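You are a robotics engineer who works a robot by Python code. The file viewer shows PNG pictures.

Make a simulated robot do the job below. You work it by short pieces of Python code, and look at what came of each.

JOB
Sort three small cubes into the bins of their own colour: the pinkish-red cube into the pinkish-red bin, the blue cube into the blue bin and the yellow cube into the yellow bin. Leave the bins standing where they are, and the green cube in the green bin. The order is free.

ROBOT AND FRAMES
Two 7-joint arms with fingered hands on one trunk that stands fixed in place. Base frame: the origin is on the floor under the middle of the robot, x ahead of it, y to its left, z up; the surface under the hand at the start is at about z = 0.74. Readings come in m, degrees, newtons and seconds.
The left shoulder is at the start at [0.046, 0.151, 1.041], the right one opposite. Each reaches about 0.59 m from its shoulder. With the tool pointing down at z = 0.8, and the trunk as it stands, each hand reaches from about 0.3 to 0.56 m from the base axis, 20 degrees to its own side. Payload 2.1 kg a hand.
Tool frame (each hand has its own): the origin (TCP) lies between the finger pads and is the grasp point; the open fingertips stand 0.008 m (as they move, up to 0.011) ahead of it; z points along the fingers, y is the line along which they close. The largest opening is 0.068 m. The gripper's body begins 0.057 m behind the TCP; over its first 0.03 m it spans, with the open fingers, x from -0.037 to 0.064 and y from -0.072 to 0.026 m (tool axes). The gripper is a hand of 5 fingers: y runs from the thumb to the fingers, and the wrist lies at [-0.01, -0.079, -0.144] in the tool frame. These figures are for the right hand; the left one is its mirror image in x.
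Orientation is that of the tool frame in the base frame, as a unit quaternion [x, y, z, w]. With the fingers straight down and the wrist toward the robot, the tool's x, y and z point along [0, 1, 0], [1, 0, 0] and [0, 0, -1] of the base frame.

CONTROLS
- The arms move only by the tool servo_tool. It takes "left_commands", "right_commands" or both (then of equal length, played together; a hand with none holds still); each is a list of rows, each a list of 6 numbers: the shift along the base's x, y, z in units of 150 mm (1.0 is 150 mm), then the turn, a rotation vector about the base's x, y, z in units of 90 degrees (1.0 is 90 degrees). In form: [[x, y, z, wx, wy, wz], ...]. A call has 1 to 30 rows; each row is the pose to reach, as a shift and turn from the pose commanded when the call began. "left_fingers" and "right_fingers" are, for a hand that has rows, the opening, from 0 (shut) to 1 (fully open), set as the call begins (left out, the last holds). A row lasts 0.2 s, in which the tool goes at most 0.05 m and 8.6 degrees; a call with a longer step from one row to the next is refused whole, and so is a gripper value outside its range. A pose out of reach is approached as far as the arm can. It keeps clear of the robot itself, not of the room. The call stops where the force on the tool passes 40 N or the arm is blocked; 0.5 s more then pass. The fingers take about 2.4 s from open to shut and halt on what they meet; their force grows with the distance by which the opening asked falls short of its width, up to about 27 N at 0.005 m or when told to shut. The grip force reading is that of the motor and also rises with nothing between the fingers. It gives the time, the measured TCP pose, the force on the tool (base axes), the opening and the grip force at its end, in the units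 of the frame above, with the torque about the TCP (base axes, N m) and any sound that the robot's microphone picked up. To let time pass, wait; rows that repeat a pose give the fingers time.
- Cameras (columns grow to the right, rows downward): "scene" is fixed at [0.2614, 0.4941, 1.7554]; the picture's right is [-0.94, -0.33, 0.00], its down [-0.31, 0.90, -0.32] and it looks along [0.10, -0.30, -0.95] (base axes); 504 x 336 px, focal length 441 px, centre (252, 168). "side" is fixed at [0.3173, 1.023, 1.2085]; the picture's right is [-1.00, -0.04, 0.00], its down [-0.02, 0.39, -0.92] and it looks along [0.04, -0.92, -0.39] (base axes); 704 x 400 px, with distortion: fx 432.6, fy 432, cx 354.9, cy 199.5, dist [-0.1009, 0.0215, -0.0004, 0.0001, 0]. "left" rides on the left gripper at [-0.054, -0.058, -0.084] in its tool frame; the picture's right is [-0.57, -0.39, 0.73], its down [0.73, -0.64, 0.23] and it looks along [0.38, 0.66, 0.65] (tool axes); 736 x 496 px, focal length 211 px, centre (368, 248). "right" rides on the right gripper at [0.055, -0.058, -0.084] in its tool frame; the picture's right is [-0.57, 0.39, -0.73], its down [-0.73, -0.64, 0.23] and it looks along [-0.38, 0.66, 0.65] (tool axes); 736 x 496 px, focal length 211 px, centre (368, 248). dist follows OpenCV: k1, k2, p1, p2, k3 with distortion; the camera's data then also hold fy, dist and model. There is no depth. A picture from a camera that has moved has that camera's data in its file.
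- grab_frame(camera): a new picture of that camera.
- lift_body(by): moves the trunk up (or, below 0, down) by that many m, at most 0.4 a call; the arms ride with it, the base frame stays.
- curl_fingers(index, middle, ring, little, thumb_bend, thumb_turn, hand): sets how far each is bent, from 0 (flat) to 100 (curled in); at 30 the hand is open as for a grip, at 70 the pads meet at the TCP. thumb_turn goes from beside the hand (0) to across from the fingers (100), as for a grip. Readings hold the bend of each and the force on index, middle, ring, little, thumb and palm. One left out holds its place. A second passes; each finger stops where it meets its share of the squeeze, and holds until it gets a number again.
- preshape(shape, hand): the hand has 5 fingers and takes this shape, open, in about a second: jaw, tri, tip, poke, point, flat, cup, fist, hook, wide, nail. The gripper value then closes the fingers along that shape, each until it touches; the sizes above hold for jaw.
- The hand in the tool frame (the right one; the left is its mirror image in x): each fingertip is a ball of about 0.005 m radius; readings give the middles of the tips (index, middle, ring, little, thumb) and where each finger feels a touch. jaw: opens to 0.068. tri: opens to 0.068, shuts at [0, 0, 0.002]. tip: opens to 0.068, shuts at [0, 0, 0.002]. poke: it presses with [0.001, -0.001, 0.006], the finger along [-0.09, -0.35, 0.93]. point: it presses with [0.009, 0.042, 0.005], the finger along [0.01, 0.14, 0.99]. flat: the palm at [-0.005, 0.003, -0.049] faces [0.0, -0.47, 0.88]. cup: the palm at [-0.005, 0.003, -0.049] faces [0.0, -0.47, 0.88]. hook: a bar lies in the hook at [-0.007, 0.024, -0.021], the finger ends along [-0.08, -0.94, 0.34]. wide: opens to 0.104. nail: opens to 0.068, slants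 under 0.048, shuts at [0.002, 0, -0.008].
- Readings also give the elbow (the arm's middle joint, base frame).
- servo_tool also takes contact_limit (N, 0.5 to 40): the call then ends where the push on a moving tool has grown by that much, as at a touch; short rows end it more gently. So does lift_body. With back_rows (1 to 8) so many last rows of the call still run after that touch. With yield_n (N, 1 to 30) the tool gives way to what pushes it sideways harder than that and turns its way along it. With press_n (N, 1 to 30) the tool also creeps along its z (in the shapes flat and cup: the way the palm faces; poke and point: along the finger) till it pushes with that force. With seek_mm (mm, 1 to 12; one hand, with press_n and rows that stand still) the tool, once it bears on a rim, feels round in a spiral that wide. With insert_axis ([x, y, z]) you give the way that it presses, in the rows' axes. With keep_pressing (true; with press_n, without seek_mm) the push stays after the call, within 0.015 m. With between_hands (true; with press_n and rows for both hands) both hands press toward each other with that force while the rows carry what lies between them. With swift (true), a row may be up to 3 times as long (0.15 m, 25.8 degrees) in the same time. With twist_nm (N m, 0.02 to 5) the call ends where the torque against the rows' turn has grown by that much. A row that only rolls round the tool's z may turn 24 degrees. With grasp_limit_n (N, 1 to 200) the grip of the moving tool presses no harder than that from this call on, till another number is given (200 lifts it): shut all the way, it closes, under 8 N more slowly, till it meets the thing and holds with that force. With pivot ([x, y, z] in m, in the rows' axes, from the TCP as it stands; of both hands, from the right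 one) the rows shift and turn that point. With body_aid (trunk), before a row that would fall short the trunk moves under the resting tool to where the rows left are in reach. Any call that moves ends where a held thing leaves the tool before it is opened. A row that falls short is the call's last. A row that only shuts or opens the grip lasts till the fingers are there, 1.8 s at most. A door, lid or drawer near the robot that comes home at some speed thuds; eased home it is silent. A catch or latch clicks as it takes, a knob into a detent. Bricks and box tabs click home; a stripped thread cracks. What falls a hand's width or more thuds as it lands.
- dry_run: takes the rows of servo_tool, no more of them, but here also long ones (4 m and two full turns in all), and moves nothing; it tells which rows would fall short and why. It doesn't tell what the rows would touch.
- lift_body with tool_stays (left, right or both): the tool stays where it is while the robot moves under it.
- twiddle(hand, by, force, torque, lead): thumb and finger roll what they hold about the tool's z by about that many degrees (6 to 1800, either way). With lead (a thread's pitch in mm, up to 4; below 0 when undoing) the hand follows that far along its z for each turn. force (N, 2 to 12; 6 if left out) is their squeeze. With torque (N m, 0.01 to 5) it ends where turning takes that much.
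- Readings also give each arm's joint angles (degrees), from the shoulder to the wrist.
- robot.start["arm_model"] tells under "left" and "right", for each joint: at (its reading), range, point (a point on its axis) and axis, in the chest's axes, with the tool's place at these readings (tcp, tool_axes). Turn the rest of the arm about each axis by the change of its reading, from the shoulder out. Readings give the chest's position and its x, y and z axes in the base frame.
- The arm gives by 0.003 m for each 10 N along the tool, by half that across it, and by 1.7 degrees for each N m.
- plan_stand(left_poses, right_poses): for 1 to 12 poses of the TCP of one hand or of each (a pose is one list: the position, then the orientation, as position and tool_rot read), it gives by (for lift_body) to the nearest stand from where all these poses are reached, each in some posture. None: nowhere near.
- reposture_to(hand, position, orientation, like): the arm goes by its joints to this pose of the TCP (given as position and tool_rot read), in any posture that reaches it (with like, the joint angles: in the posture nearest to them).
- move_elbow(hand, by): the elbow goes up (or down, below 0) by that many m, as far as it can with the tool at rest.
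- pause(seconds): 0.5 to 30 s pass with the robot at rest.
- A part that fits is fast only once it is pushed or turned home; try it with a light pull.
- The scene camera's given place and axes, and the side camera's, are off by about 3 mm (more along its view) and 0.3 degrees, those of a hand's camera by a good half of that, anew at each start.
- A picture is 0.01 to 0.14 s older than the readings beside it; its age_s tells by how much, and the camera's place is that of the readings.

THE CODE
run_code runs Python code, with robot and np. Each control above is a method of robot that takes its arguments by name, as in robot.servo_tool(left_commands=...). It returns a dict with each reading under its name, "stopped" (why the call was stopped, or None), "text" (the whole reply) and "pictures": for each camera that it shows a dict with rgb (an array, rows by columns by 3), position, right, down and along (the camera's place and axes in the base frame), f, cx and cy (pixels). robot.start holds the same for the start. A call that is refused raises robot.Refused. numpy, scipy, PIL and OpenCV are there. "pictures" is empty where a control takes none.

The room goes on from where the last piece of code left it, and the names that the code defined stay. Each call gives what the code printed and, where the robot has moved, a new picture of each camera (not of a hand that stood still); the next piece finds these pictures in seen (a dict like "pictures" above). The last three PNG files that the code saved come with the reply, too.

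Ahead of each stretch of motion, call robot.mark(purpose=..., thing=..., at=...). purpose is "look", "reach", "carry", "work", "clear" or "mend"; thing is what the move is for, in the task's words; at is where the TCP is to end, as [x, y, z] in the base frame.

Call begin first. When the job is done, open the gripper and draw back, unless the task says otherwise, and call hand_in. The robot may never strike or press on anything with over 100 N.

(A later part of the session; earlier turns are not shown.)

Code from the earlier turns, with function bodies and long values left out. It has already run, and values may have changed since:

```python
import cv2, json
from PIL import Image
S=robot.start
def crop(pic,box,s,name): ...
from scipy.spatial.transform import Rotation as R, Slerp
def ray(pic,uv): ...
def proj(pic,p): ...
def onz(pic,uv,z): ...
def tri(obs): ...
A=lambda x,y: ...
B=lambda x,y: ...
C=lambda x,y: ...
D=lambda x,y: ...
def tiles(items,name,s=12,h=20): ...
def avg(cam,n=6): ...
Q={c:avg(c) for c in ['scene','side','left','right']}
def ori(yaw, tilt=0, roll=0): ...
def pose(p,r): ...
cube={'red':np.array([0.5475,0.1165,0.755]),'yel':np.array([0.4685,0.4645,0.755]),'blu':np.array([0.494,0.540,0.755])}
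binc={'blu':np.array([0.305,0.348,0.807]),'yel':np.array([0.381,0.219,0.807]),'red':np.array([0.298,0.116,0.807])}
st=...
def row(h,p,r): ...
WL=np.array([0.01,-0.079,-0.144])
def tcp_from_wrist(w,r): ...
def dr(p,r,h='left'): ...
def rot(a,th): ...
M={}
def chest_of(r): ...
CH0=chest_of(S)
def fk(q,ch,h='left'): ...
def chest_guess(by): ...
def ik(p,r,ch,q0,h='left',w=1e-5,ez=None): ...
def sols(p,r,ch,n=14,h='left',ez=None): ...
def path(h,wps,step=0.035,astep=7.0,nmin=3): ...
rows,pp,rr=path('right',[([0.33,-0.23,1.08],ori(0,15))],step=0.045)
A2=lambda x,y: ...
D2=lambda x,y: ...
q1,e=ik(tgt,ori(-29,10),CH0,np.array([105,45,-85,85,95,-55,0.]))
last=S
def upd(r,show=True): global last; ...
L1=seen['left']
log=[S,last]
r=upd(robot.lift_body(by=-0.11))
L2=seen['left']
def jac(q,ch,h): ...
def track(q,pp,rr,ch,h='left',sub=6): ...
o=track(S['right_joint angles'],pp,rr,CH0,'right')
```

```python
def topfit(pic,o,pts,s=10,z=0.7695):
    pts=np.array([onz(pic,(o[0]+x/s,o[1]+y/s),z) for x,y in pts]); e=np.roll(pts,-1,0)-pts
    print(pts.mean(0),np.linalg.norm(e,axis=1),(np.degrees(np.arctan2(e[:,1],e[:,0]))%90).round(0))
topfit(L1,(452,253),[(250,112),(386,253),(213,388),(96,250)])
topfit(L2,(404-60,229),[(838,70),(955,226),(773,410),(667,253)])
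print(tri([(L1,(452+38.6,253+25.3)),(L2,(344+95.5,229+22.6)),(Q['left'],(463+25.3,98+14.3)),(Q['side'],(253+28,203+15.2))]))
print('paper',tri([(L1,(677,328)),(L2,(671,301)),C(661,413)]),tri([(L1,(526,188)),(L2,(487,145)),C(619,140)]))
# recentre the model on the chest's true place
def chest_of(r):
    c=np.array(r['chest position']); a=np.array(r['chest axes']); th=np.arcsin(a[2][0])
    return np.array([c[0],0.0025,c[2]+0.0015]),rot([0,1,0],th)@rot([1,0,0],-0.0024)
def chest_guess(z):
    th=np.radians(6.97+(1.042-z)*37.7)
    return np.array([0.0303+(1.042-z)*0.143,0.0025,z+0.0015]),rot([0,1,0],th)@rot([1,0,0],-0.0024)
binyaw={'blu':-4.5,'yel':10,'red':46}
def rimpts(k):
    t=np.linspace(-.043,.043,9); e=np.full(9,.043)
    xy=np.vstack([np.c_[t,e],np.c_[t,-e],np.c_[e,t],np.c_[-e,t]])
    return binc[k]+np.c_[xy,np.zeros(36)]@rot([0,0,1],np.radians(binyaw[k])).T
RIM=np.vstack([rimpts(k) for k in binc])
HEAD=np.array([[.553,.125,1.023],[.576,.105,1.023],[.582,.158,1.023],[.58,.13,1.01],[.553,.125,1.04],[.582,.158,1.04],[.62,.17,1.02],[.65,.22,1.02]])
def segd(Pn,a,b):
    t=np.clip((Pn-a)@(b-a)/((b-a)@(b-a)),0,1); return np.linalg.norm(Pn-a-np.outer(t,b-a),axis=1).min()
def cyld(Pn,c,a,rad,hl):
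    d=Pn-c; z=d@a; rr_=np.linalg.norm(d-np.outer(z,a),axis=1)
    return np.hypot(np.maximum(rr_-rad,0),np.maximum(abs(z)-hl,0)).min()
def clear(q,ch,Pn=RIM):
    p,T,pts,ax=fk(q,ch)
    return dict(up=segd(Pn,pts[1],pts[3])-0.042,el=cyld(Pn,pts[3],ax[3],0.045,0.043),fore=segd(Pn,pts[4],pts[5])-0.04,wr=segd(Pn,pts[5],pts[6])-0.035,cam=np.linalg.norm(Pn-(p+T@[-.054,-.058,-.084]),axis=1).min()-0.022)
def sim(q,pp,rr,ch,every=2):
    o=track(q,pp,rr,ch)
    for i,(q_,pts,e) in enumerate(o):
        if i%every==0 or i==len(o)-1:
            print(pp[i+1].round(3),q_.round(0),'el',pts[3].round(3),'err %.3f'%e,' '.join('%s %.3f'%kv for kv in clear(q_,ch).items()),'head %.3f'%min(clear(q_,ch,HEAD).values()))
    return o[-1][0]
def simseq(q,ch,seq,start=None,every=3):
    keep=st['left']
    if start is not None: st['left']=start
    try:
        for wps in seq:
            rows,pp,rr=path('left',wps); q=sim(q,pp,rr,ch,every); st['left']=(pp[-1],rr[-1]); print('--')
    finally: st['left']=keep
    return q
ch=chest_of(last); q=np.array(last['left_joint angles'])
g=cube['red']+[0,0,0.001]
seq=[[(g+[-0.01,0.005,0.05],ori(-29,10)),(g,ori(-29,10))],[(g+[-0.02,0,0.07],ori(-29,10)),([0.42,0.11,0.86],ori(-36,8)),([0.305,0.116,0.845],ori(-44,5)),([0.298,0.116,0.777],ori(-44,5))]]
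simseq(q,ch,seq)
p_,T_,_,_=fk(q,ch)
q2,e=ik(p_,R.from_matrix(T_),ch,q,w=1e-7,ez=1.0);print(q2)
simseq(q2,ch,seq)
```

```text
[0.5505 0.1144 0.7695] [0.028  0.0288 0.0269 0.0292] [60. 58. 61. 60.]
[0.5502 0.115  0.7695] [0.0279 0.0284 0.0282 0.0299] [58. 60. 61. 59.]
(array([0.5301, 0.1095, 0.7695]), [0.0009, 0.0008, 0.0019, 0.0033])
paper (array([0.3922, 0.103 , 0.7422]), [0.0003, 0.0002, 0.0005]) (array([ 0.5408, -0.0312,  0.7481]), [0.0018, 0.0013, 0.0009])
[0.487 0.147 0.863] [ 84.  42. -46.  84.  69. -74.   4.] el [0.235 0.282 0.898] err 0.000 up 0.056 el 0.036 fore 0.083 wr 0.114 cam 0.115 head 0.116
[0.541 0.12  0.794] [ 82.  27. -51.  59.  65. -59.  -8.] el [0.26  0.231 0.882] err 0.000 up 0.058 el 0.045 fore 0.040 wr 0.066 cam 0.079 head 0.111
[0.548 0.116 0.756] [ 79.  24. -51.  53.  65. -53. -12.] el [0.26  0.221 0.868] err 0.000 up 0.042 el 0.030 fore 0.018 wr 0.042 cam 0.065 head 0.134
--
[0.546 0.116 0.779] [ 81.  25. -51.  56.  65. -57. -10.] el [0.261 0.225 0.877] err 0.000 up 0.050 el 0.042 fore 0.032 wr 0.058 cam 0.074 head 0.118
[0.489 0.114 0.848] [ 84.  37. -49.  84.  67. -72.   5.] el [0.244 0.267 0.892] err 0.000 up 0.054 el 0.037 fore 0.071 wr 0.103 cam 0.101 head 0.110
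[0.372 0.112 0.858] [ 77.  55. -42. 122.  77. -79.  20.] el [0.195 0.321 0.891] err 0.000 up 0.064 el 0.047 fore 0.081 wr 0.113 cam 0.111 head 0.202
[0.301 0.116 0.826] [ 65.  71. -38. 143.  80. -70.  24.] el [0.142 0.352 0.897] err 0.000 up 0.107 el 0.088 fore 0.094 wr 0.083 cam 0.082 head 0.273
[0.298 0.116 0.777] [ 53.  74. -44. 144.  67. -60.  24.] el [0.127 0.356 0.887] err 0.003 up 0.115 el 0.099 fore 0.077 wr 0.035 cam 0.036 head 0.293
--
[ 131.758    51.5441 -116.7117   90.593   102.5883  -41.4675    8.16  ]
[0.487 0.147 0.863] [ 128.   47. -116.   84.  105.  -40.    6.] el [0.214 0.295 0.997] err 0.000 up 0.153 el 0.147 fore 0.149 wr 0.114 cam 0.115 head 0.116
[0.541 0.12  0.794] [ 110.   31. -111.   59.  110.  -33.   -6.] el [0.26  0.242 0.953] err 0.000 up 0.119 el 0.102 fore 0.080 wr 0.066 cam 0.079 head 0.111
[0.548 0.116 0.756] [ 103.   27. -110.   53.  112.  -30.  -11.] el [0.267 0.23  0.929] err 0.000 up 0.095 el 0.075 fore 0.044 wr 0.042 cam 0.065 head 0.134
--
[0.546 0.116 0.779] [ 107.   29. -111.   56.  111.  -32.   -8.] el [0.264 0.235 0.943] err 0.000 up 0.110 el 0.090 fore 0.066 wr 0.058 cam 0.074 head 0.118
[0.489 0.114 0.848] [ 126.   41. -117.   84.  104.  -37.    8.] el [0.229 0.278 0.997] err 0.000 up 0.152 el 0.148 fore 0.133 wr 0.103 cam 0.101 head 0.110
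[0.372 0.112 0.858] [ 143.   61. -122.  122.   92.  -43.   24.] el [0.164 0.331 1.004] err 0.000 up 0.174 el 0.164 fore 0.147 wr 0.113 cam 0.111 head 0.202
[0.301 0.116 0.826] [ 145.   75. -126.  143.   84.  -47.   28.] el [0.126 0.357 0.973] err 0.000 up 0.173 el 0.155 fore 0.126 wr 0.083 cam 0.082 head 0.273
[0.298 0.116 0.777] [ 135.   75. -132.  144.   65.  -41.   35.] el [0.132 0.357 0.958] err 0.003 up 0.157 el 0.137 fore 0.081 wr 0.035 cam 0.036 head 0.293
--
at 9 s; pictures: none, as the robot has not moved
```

```python
cube['red']=np.array([0.549,0.1153,0.755])
gR=ori(-30,6); g=np.array([0.549,0.1153,0.757])-gR.apply([0.001,0,0])
robot.mark(purpose='reach',thing='pinkish-red cube',at=g.round(3).tolist())
r=upd(robot.move_elbow(hand='left',by=0.085),False); print(r['stopped'],r['left_elbow'],r['left_joint angles'],r['left_position'])
rows,pp,rr=path('left',[(g+[-0.008,0.004,0.045],gR),(g,gR)],step=0.03)
sim(r['left_joint angles'],pp,rr,chest_of(r))
d=robot.dry_run(left_commands=rows)['text'];print(d)
if d.startswith('every row') and r['left_elbow'][2]>0.94:
    r=upd(robot.servo_tool(left_commands=rows,left_fingers=0.78)); log.append(r)
```

```text
None [0.205, 0.3129, 0.9807] [120.8, 53.6, -101.9, 90.5, 94.8, -47.7, 9.6] [0.4702, 0.1554, 0.8703]
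[0.484 0.148 0.864] [ 119.   49. -102.   85.   96.  -47.    8.] el [0.216 0.3   0.979] err 0.000 up 0.135 el 0.133 fore 0.142 wr 0.115 cam 0.115 head 0.117
[0.525 0.127 0.831] [ 111.   35. -101.   65.  101.  -45.   -2.] el [0.251 0.257 0.963] err 0.000 up 0.123 el 0.119 fore 0.119 wr 0.093 cam 0.102 head 0.096
[0.544 0.117 0.788] [103.  26. -99.  49. 104. -43. -11.] el [0.268 0.226 0.938] err 0.000 up 0.101 el 0.085 fore 0.081 wr 0.071 cam 0.083 head 0.101
[0.549 0.114 0.757] [ 98.  23. -98.  44. 105. -40. -15.] el [0.271 0.215 0.92 ] err 0.000 up 0.080 el 0.064 fore 0.052 wr 0.053 cam 0.071 head 0.121
every row is in reach
left fingertips at the last pose, as now bent (base frame): [[0.579, 0.092, 0.759], [0.586, 0.1, 0.758], [0.591, 0.11, 0.761], [0.593, 0.12, 0.774], [0.515, 0.133, 0.752]]
stopped: None
clock: 13.7
left_position: [0.5496, 0.1144, 0.7579]
left_tool_rot: [0.865, 0.499, 0.025, 0.045]
left_wrist_force: [0.2, -0.8, 1.4]
left_moment: [0.0, 0.04, 0.03]
left_gripper_width: 0.0516
left_gripper_force: 0.1
left_shape: jaw
left_bend: [39.0, 39.0, 39.0, 39.0, 41.0, 99.0]
left_finger forces: [0.1, 0.0, 0.0, 0.1, 0.0, 0.0]
left_fingertips: [[-0.0035, 0.031, 0.0029], [0.0061, 0.0307, 0.0032], [0.0185, 0.0314, 0.0002], [0.0277, 0.032, -0.0105], [-0.0004, -0.0308, 0.0015]]
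left_joint angles: [96.8, 23.1, -94.2, 42.4, 103.0, -41.3, -16.2]
left_elbow: [0.2729, 0.2145, 0.9188]
right_position: [0.3298, -0.2326, 0.9705]
left joints allow a turn about the tool's z of: [0.0, 0.0]
trunk travel left (down, up): [-0.172, 0.732]
chest position: [0.0459, -0.0007, 0.9353]
chest axes: [[0.9817, 0.0001, -0.1903], [0.0, 1.0, 0.0008], [0.1903, -0.0008, 0.9817]]
at 14 s; pictures: scene, left, side
```

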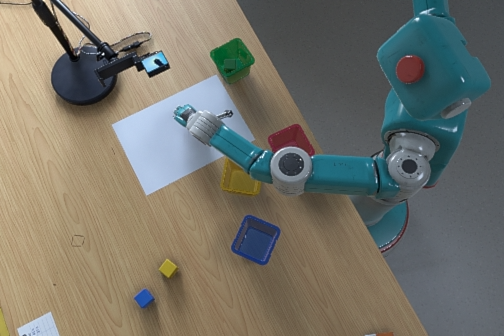

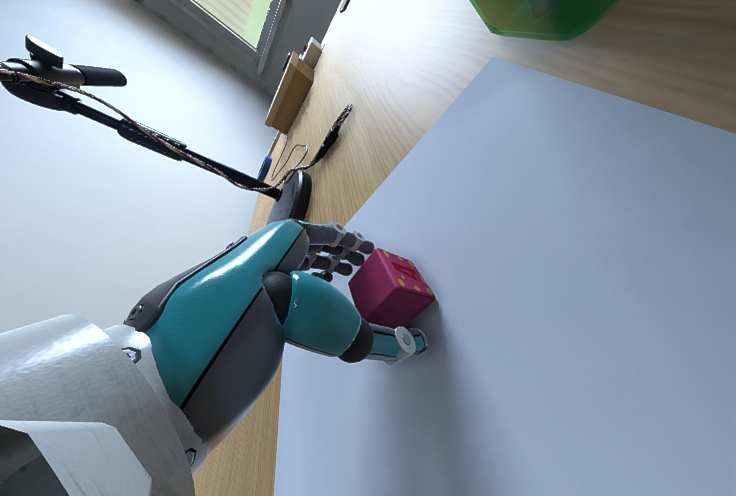

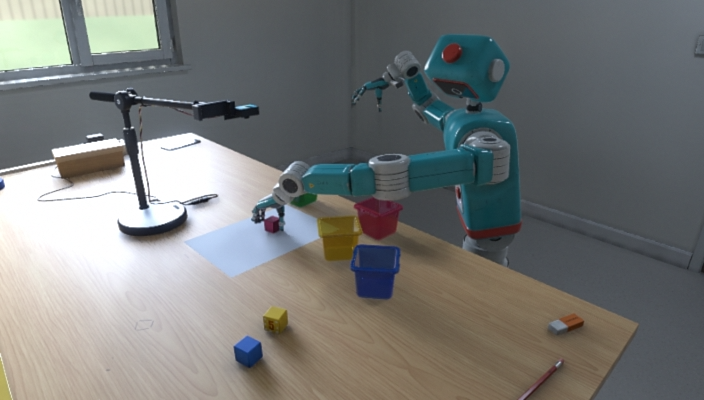

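```python
def boxedges(c,Rm,hs):
    V=np.array([[x,y,z] for x in(-1,1) for y in(-1,1) for z in(-1,1)])
    return [(c+Rm@(V[i]*hs),c+Rm@(V[j]*hs)) for i in range(8) for j in range(i) if abs(V[i]-V[j]).sum()==2]
def Rz(a): return rot([0,0,1],np.radians(a))
def overlay(pic,box,s,name,edges=(),pts=()):
    im=Image.fromarray(pic['rgb']).crop(box); im=np.array(im.resize((im.width*s,im.height*s),Image.BICUBIC))
    f=lambda p:tuple(int(v) for v in np.round((proj(pic,p)[0]-box[:2])*s))
    for a,b in edges: cv2.line(im,f(a),f(b),(0,255,0),1,cv2.LINE_AA)
    for p in pts: cv2.circle(im,f(p),3,(255,255,0),-1)
    Image.fromarray(im).save(name)
def tips(r): return np.array(r['left_position'])+R.from_quat(r['left_tool_rot']).apply(np.array(r['left_fingertips']))
overlay(seen['left'],(290,200,470,380),5,'a.png',boxedges(np.array([0.549,0.1153,0.7555]),Rz(60),0.014),tips(last))
overlay(seen['side'],(235,150,335,250),8,'b.png',(),tips(last))
for nm,bR in [('a',ori(-45,0,-3)),('b',ori(-46,-2,-3))]:
    b=np.array([0.299,0.116,0.778])-bR.apply([0.009,0,-0.01])*[1,1,0]
    print(nm,b,b+bR.apply(WL))
    rows,pp,rr=path('left',[(st['left'][0]+[-0.012,0,0.06],gR),([0.43,0.112,0.855],ori(-36,4)),(b+[0.008,0,0.068],bR),(b,bR)])
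    sim(last['left_joint angles'],pp,rr,chest_of(last),4); print(robot.dry_run(left_commands=rows)['text'])
```

```text
a [0.2923 0.1093 0.778 ] [0.2488 0.1775 0.9213]
[0.548 0.114 0.781] [100.  24. -95.  45. 102. -44. -14.] el [0.271 0.218 0.93 ] err 0.000 up 0.090 el 0.077 fore 0.074 wr 0.070 cam 0.081 head 0.102
[0.447 0.112 0.854] [ 118.   49. -100.   95.   93.  -52.   13.] el [0.217 0.299 0.979] err 0.000 up 0.135 el 0.134 fore 0.144 wr 0.113 cam 0.108 head 0.131
[0.302 0.109 0.847] [126.  71. -99. 137.  94. -59.  25.] el [0.148 0.35  0.97 ] err 0.000 up 0.156 el 0.146 fore 0.146 wr 0.107 cam 0.108 head 0.254
[0.292 0.109 0.778] [ 114.   74. -108.  142.   74.  -49.   30.] el [0.145 0.354 0.945] err 0.000 up 0.139 el 0.119 fore 0.083 wr 0.038 cam 0.043 head 0.286
every row is in reach
left fingertips at the last pose, as now bent (base frame): [[0.31, 0.084, 0.774], [0.318, 0.092, 0.774], [0.326, 0.099, 0.776], [0.334, 0.106, 0.785], [0.269, 0.131, 0.775]]
b [0.2919 0.1096 0.778 ] [0.2533 0.1751 0.9239]
[0.548 0.114 0.781] [100.  24. -95.  45. 102. -44. -14.] el [0.271 0.218 0.93 ] err 0.000 up 0.090 el 0.077 fore 0.074 wr 0.070 cam 0.081 head 0.102
[0.447 0.112 0.854] [ 119.   49. -100.   96.   93.  -52.   13.] el [0.217 0.299 0.979] err 0.000 up 0.135 el 0.134 fore 0.144 wr 0.113 cam 0.108 head 0.131
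[0.302 0.11  0.847] [126.  70. -99. 135.  96. -61.  23.] el [0.152 0.348 0.972] err 0.000 up 0.156 el 0.146 fore 0.147 wr 0.108 cam 0.110 head 0.250
[0.292 0.11  0.778] [ 115.   72. -107.  141.   76.  -51.   28.] el [0.15  0.352 0.948] err 0.000 up 0.138 el 0.118 fore 0.084 wr 0.040 cam 0.045 head 0.283
every row is in reach
left fingertips at the last pose, as now bent (base frame): [[0.309, 0.084, 0.773], [0.317, 0.092, 0.772], [0.326, 0.099, 0.775], [0.333, 0.106, 0.784], [0.269, 0.132, 0.776]]
at 14 s; pictures: scene, side, a.png, b.png
```

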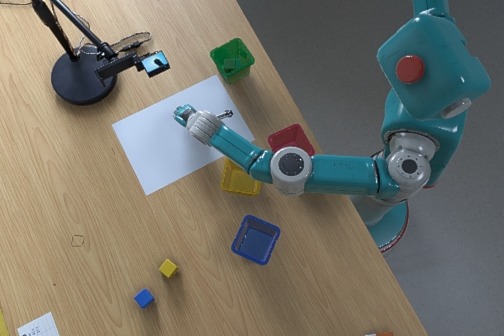

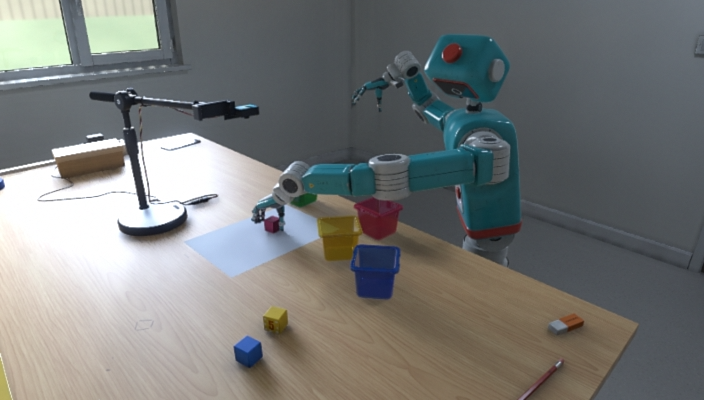

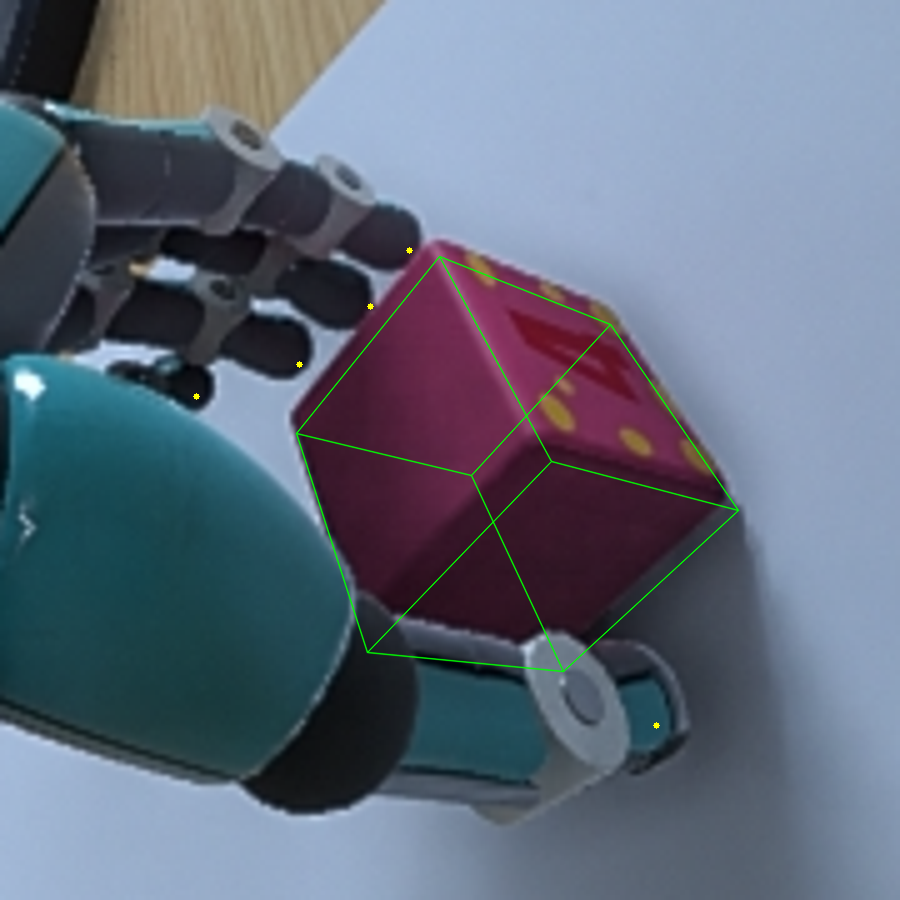

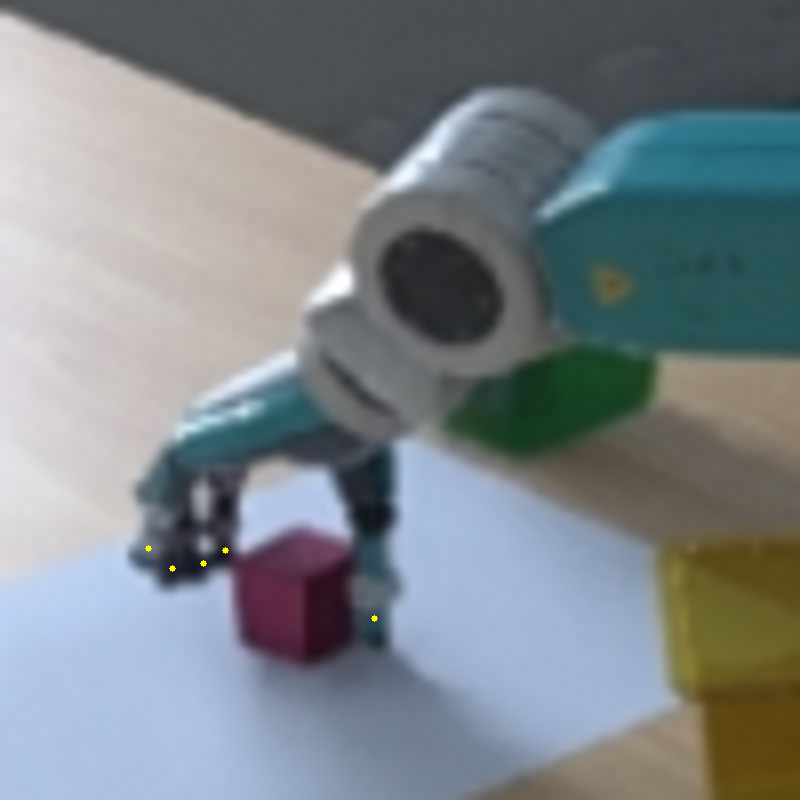

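```python
def brief(r):
    print('stopped',r['stopped'],*['%s %s;'%(k[5:],r[k]) for k in ['left_position','left_wrist_force','left_gripper_width','left_gripper_force','left_bend','left_finger forces','left_fingertips','left_joint angles','left_elbow'] if k in r])
    print({k:v for k,v in r.items() if not k.startswith(('left_','right_','chest a','trunk')) and k not in('text','pictures','stopped')})
def go(wps,fingers=None,step=0.035,astep=7.0,**kw):
    rows,pp,rr=path('left',wps,step=step,astep=astep)
    d=robot.dry_run(left_commands=rows)['text']
    if not d.startswith('every row'): raise RuntimeError(d)
    if fingers is not None: kw['left_fingers']=fingers
    r=upd(robot.servo_tool(left_commands=rows,**kw),False); brief(r); log.append(r); return r
def grip(v,**kw):
    r=upd(robot.servo_tool(left_commands=[[0]*6],left_fingers=v,**kw),False); brief(r); return r
r=grip(0.3,grasp_limit_n=10)
if r['left_gripper_width']>0.022 and r['left_finger forces'][4]>2:
    bR=ori(-45,-1,-2); b=np.array([0.2923,0.1095,0.778])
    robot.mark(purpose='carry',thing='pinkish-red cube',at=b.tolist())
    r=go([(st['left'][0]+[-0.012,0,0.06],gR),([0.43,0.112,0.855],ori(-36,4)),(b+[0,0,0.062],bR)])
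```

```text
stopped None position [0.5496, 0.1139, 0.7578]; wrist_force [-0.1, 0.5, 0.6]; gripper_width 0.0258; gripper_force 10.5; bend [54.0, 53.0, 59.0, 60.0, 56.0, 100.0]; finger forces [5.4, 3.1, 0.1, 0.1, 8.5, 0.0]; fingertips [[-0.0035, 0.0192, 0.0032], [0.0071, 0.0194, 0.0036], [0.0177, 0.0139, 0.0005], [0.0284, 0.0154, -0.0081], [0.0002, -0.0168, 0.0027]]; joint angles [96.9, 23.0, -94.3, 42.5, 102.9, -41.3, -16.1]; elbow [0.2729, 0.2145, 0.9188];
{'clock': 14.8, "left joints allow a turn about the tool's z of": [0.0, 0.0], 'chest position': [0.0458, -0.0002, 0.9359]}
stopped None position [0.2906, 0.109, 0.8396]; wrist_force [-0.3, -0.1, 0.1]; gripper_width 0.0242; gripper_force 10.3; bend [54.0, 53.0, 61.0, 60.0, 59.0, 100.0]; finger forces [5.5, 3.0, 0.3, 0.0, 8.6, 0.1]; fingertips [[-0.0028, 0.0186, 0.0035], [0.0078, 0.0186, 0.0031], [0.0181, 0.0134, 0.0008], [0.0275, 0.0138, -0.0078], [0.0003, -0.0171, 0.0017]]; joint angles [131.8, 72.1, -105.1, 140.5, 93.5, -58.1, 26.7]; elbow [0.1432, 0.3497, 0.9674];
{'clock': 18.0, "left joints allow a turn about the tool's z of": [200.0, -10.0], 'chest position': [0.0458, 0.0, 0.9332]}
at 18 s; pictures: scene, left, side
```

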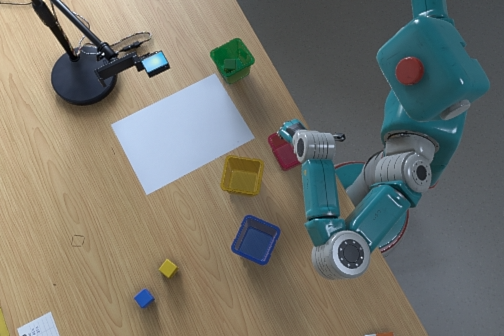

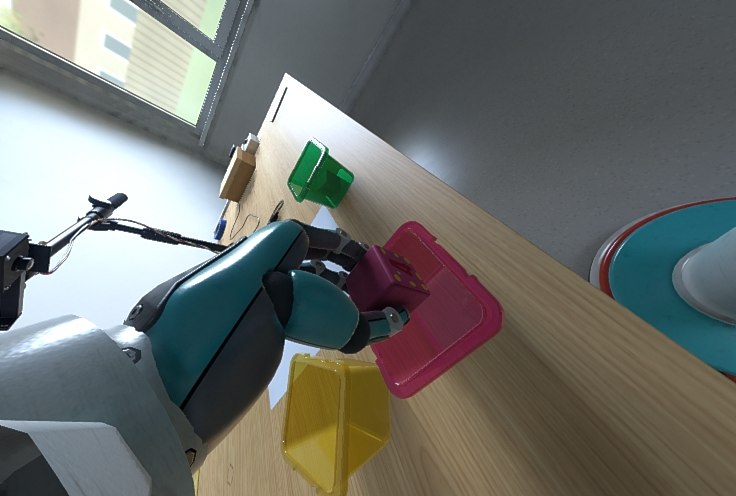

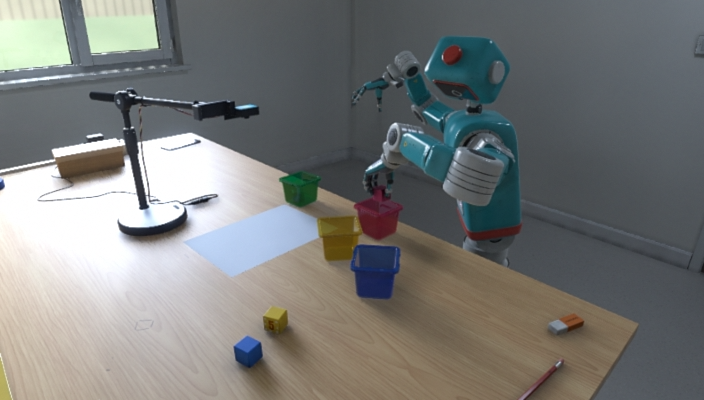

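```python
def sq(c,yaw,h):
    V=[c+Rz(yaw)@np.array([x*h,y*h,0]) for x,y in[(1,1),(1,-1),(-1,-1),(-1,1)]]; return [(V[i],V[i-1]) for i in range(4)]
def binedges(k): return sq(binc[k],binyaw[k],.0425)+sq(binc[k],binyaw[k],.0355)
def chk(k):
    overlay(seen['left'],(290,190,530,430),4,'a.png',binedges(k),tips(last))
    u,v=proj(seen['side'],binc[k])[0].astype(int)
    overlay(seen['side'],(u-50,v-60,u+50,v+45),8,'b.png',binedges(k)[:4],tips(last))
chk('red')
```

```text
at 18 s; pictures: a.png, b.png
```

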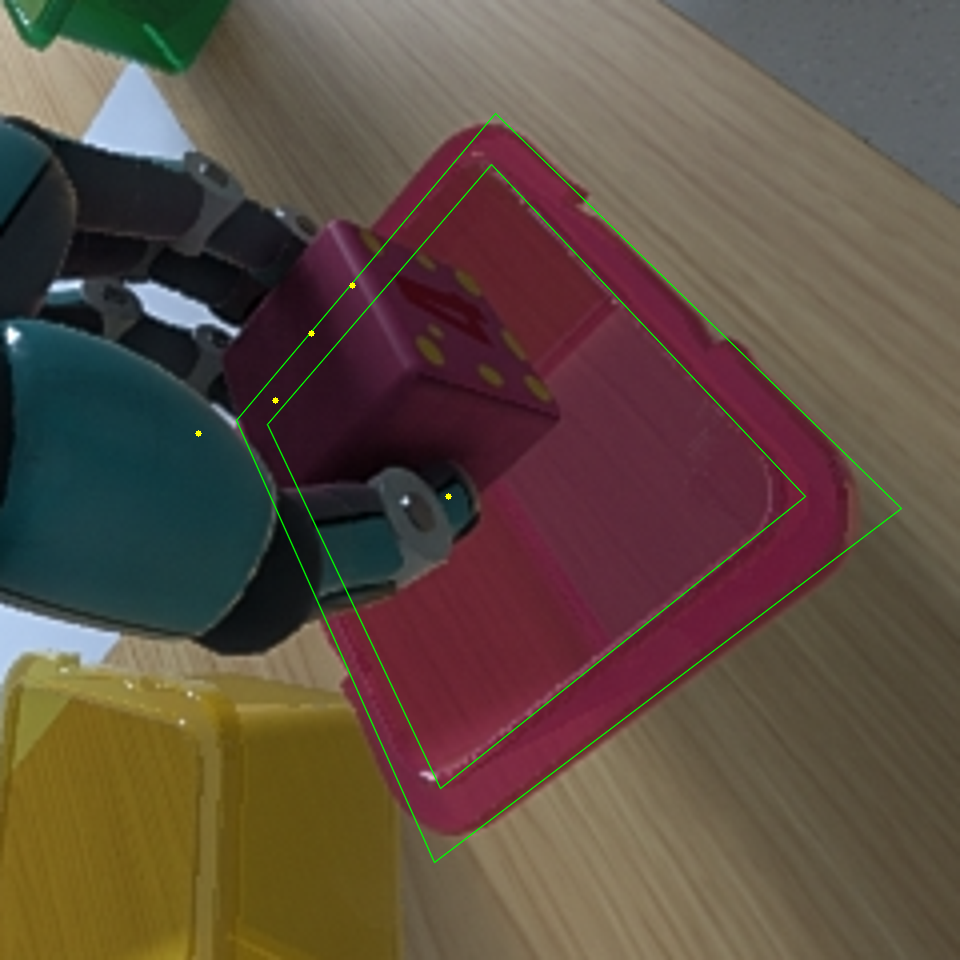

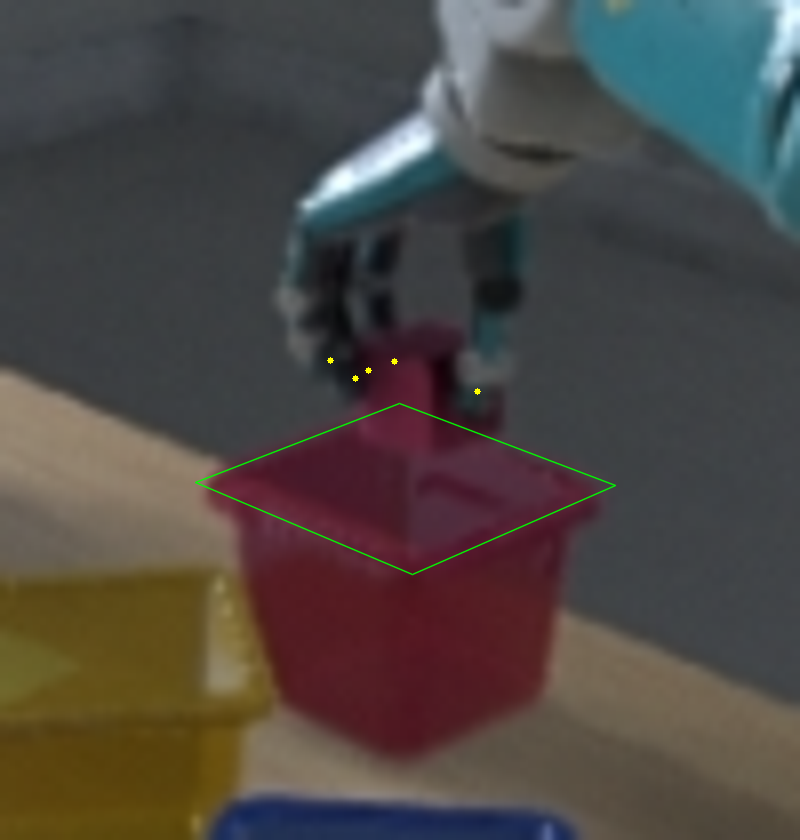

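```python
b=np.array([0.2918,0.1095,0.776])
r=go([(b,bR)],step=0.016)
if r['stopped'] is None:
    robot.mark(purpose='clear',thing='pinkish-red cube',at=[0.292,0.11,0.84])
    r=grip(0.52)
cube['yel']=np.array([0.4700,0.4645,0.755])
yR=ori(70,8,-14); print(yR.apply(WL), ori(70,8,14).apply(WL))
gy=np.array([0.470,0.4645,0.758])
seq=[[(b+[0,0,0.065],bR),([0.36,0.26,0.875],ori(5,8,-4)),(gy+[-0.012,-0.02,0.085],ori(62,8,-12)),(gy+[0,0,0.04],yR)],[(gy,yR)]]
qy=simseq(last['left_joint angles'],chest_of(last),seq)
```

```text
stopped None position [0.293, 0.1115, 0.7748]; wrist_force [-0.7, 0.3, -0.9]; gripper_width 0.0242; gripper_force 9.9; bend [54.0, 53.0, 61.0, 60.0, 59.0, 100.0]; finger forces [5.6, 3.2, 0.3, 0.1, 8.5, 0.0]; fingertips [[-0.0028, 0.0186, 0.0035], [0.0078, 0.0186, 0.0031], [0.0181, 0.0134, 0.0008], [0.0275, 0.0138, -0.0078], [0.0003, -0.0171, 0.0017]]; joint angles [122.8, 72.0, -116.6, 142.1, 72.8, -48.5, 31.5]; elbow [0.1515, 0.3498, 0.954];
{'clock': 19.3, "left joints allow a turn about the tool's z of": [210.0, 0.0], 'chest position': [0.0458, 0.0, 0.933]}
stopped None position [0.293, 0.1115, 0.775]; wrist_force [-0.5, 0.7, 0.7]; gripper_width 0.0354; gripper_force 0.0; bend [48.0, 51.0, 54.0, 54.0, 47.0, 100.0]; finger forces [0.0, 12.7, 0.3, 0.0, 12.8, 0.1]; fingertips [[-0.0038, 0.0237, 0.0032], [0.0082, 0.0207, 0.003], [0.0176, 0.0183, -0.0001], [0.028, 0.0193, -0.0084], [0.0, -0.0179, 0.0005]]; joint angles [122.8, 72.0, -116.5, 142.1, 72.9, -48.6, 31.5]; elbow [0.1476, 0.3484, 0.9512];
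{'clock': 21.1, "left joints allow a turn about the tool's z of": [210.0, 0.0], 'chest position': [0.0458, 0.0, 0.933]}
[-0.0726 -0.0781  0.1253] [-0.0128 -0.0999  0.1301]
[0.292 0.11  0.799] [ 127.   72. -113.  142.   81.  -52.   29.] el [0.146 0.351 0.962] err 0.000 up 0.152 el 0.134 fore 0.106 wr 0.061 cam 0.064 head 0.276
[0.298 0.124 0.855] [ 138.   74. -107.  141.   90.  -62.   38.] el [0.131 0.355 0.976] err 0.000 up 0.171 el 0.161 fore 0.159 wr 0.116 cam 0.116 head 0.266
[0.329 0.193 0.871] [ 141.   85. -107.  134.   84.  -70.   41.] el [0.1   0.366 0.955] err 0.000 up 0.176 el 0.163 fore 0.157 wr 0.135 cam 0.128 head 0.263
[0.365 0.269 0.875] [ 140.   88. -108.  122.   74.  -71.   46.] el [0.091 0.368 0.945] err 0.000 up 0.176 el 0.162 fore 0.149 wr 0.130 cam 0.133 head 0.254
[0.402 0.342 0.87 ] [ 136.   83. -111.  105.   65.  -69.   56.] el [0.106 0.365 0.952] err 0.000 up 0.172 el 0.154 fore 0.140 wr 0.122 cam 0.125 head 0.230
[0.44  0.412 0.856] [ 130.   72. -114.   79.   62.  -63.   67.] el [0.144 0.352 0.965] err 0.000 up 0.155 el 0.137 fore 0.131 wr 0.109 cam 0.128 head 0.229
[0.467 0.459 0.813] [ 115.   58. -115.   50.   66.  -55.   78.] el [0.195 0.324 0.954] err 0.000 up 0.119 el 0.101 fore 0.098 wr 0.084 cam 0.130 head 0.247
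[0.47  0.464 0.798] [ 111.   55. -115.   45.   67.  -52.   79.] el [0.204 0.318 0.946] err 0.000 up 0.108 el 0.089 fore 0.085 wr 0.075 cam 0.126 head 0.254
--
[0.47  0.464 0.787] [ 109.   55. -116.   45.   67.  -51.   81.] el [0.205 0.317 0.942] err 0.000 up 0.103 el 0.084 fore 0.075 wr 0.066 cam 0.120 head 0.260
[0.47  0.464 0.758] [ 104.   54. -116.   43.   67.  -46.   84.] el [0.209 0.314 0.928] err 0.000 up 0.089 el 0.069 fore 0.048 wr 0.047 cam 0.108 head 0.275
--
at 21 s; pictures: scene, left, side
```

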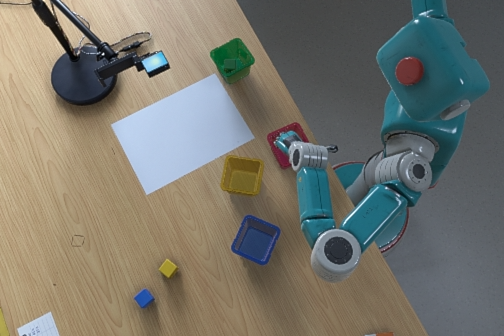

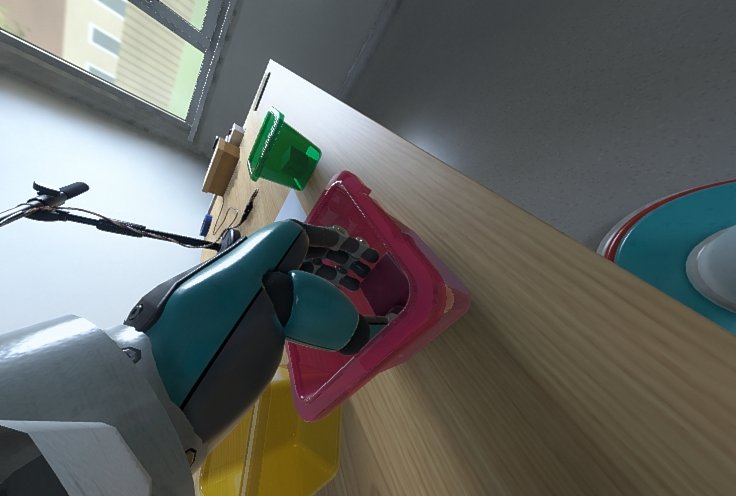

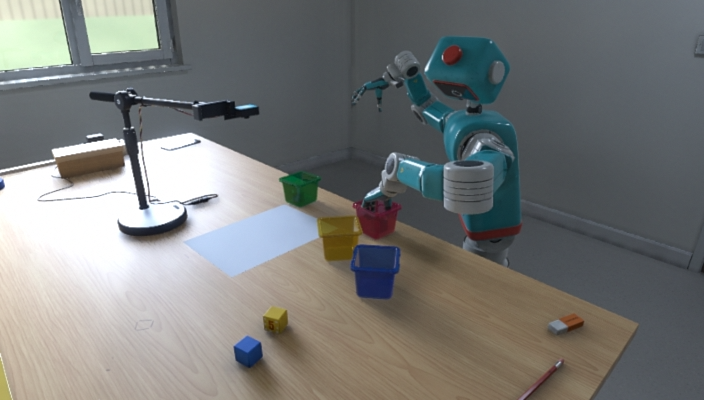

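```python
Lx=avg('left'); Lx['rgb']=(255*(Lx['rgb']/255.)**0.6).astype(np.uint8)
overlay(Lx,(280,165,480,425),4,'a.png',binedges('red'),tips(last))
overlay(Lx,(320,220,440,350),8,'c.png',(),tips(last))
Sx=avg('side'); Sx['rgb']=(255*(Sx['rgb']/255.)**0.6).astype(np.uint8)
Tx=avg('scene')
im=np.hstack([np.array(Image.fromarray(p_['rgb']).crop(bx).resize((560,560),Image.BICUBIC)) for p_,bx in [(Sx,(345,175,415,245)),(Tx,(255,112,325,182)),(Q['scene'],(255,112,325,182))]])
Image.fromarray(im).save('b.png')
```

```text
at 21 s; pictures: a.png, c.png, b.png
```

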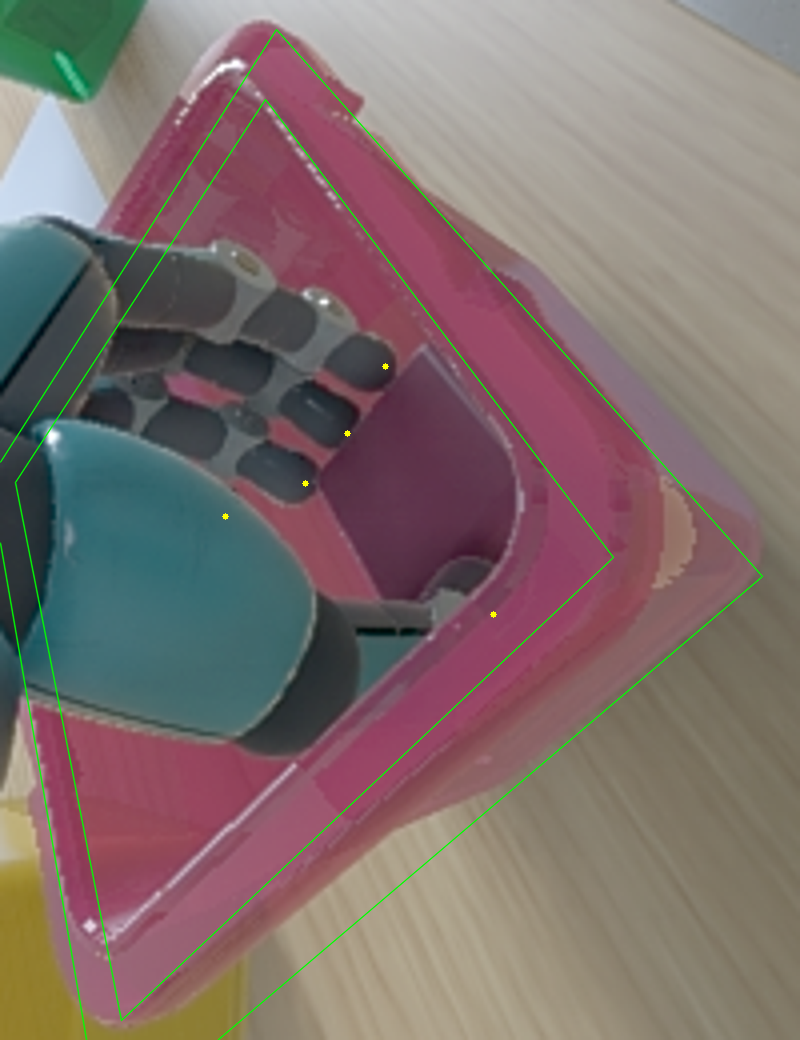

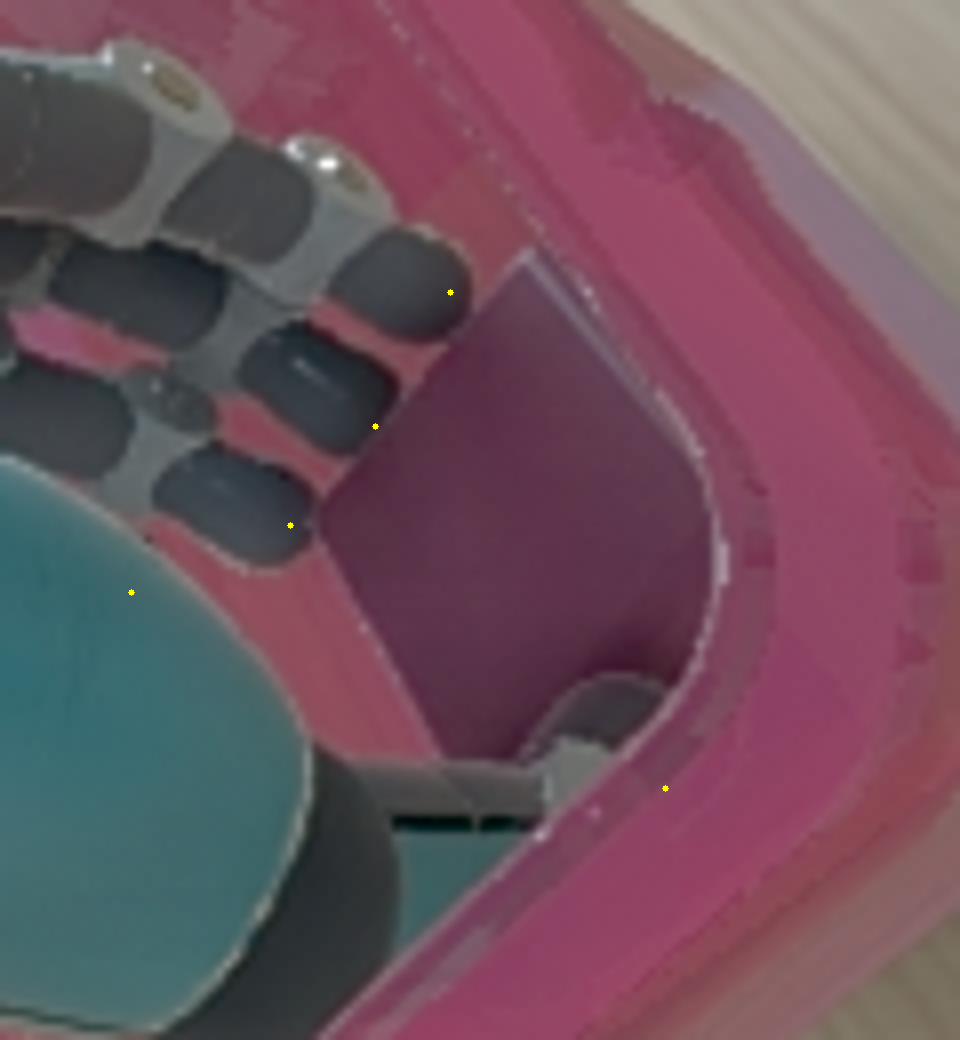

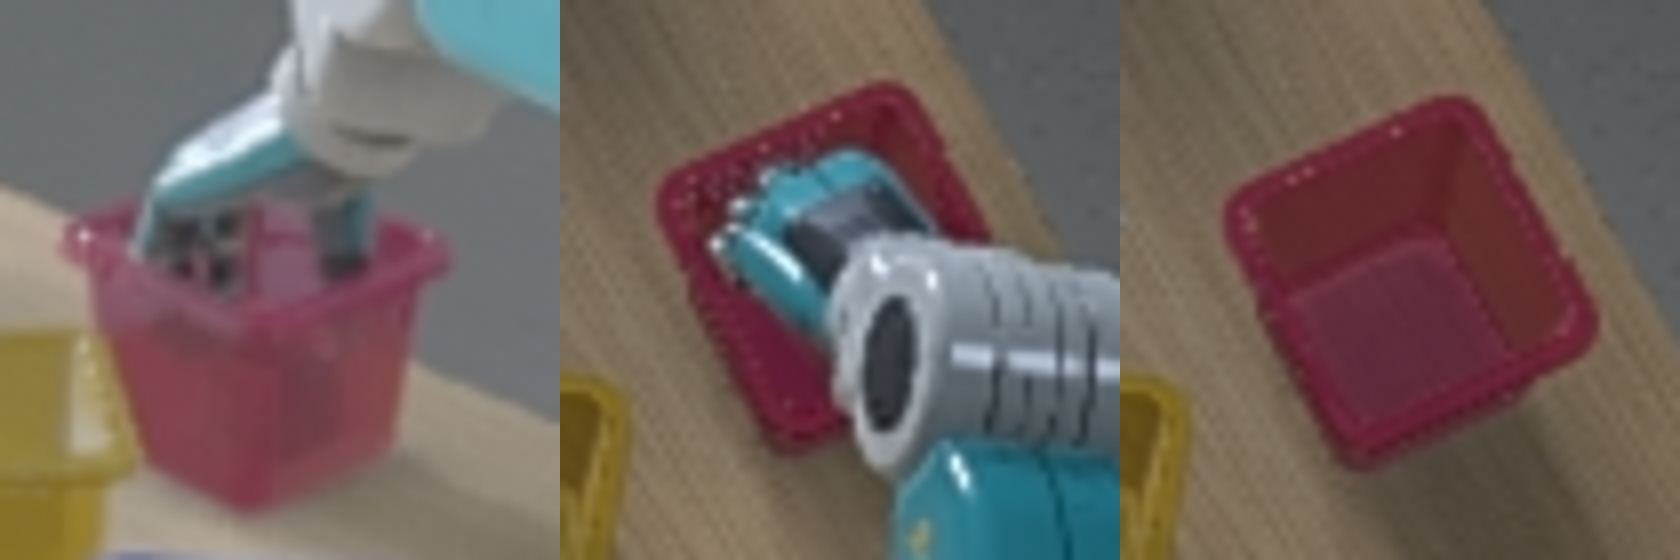

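```python
print([ (k,v) for k,v in last.items() if 'touch' in k])
robot.mark(purpose='mend',thing='fingers bearing on the pinkish-red bin',at=[0.293,0.1115,0.775])
r=grip(0.40)
print([ (k,v) for k,v in last.items() if 'touch' in k])
```

```text
[('left_touch', [None, [0.008, 0.041, -0.0231], [0.0151, 0.0156, -0.0009], None, [0.0, -0.0342, -0.0326]])]
stopped None position [0.293, 0.1103, 0.7769]; wrist_force [-0.2, 0.6, 4.5]; gripper_width 0.0255; gripper_force 0.1; bend [54.0, 56.0, 56.0, 61.0, 56.0, 100.0]; finger forces [0.0, 0.1, 0.0, 0.0, 5.1, 0.0]; fingertips [[-0.0039, 0.0183, 0.0033], [0.0081, 0.0171, 0.0018], [0.0183, 0.017, 0.0003], [0.028, 0.0147, -0.0082], [0.0002, -0.0157, 0.0024]]; joint angles [123.1, 71.9, -116.3, 142.0, 73.4, -48.7, 31.4]; elbow [0.1476, 0.3484, 0.9512];
{'clock': 22.4, "left joints allow a turn about the tool's z of": [210.0, 0.0], 'chest position': [0.0454, -0.0002, 0.9331]}
[('left_touch', [None, None, None, None, [-0.0003, -0.0163, 0.0054]])]
at 22 s; pictures: scene, left, side
```

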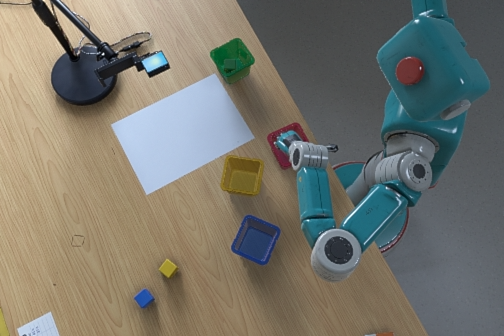

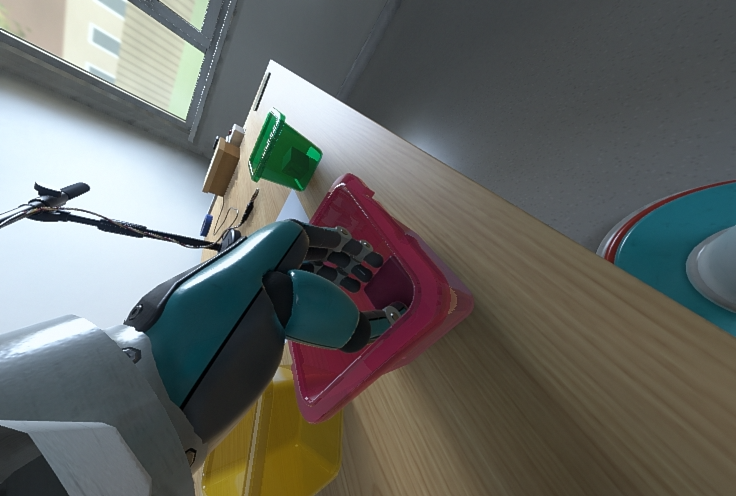

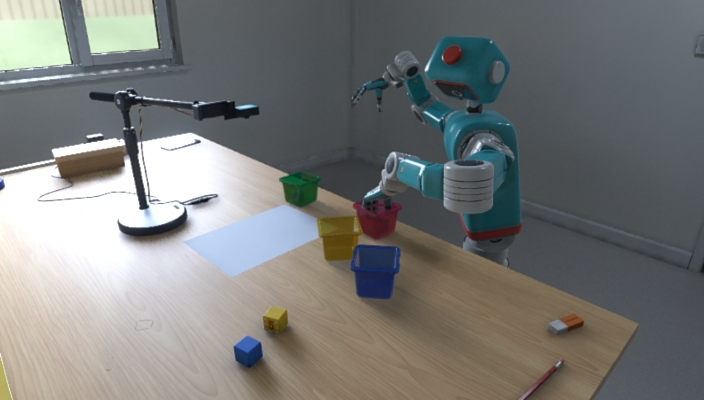

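```python
robot.mark(purpose='clear',thing='pinkish-red cube',at=[0.293,0.111,0.835])
r=go([(st['left'][0]+[0,0,0.06],st['left'][1])],step=0.02)
pic=r['pictures']['scene']['rgb']; Image.fromarray(r['pictures']['left']['rgb']).save('a.png')
if r['stopped'] is None and max(r['left_finger forces'])<0.4:
    robot.mark(purpose='reach',thing='yellow cube',at=gy.tolist())
    r=go([([0.315,0.165,0.865],ori(-30,3,-3)),([0.36,0.26,0.875],ori(5,8,-5)),(gy+[-0.014,-0.022,0.085],ori(62,8,-12)),(gy+[0,0,0.045],yR)],fingers=0.76,step=0.04,astep=7.5)
```

```text
stopped stopped in row 2 (left hand): the held thing left the tool; the commanded pose is now the measured one position [0.2936, 0.1099, 0.788]; wrist_force [0.0, 0.2, -0.4]; gripper_width 0.0287; gripper_force 0.0; bend [54.0, 54.0, 54.0, 54.0, 52.0, 100.0]; finger forces [0.0, 0.1, 0.1, 0.1, 0.0, 0.0]; fingertips [[-0.0042, 0.0181, 0.0026], [0.0076, 0.0191, 0.0022], [0.0176, 0.0185, -0.0003], [0.0275, 0.0194, -0.008], [0.0, -0.0193, 0.0022]]; joint angles [125.0, 72.0, -114.6, 142.1, 77.1, -50.4, 30.5]; elbow [0.1483, 0.3483, 0.9556];
{'clock': 23.1, "left joints allow a turn about the tool's z of": [210.0, 0.0], 'chest position': [0.0457, 0.0, 0.933], 'stopped in row 2 (left hand)': 'the held thing left the tool; the commanded pose is now the measured one'}
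Traceback (most recent call last):
  File "code23", line 4, in <module>
    pic=r['pictures']['scene']['rgb']; Image.fromarray(r['pictures']['left']['rgb']).save('a.png')
        ~~~~~~~~~~~~~^^^^^^^^^
KeyError: 'scene'
at 23 s; pictures: scene, left, side
```

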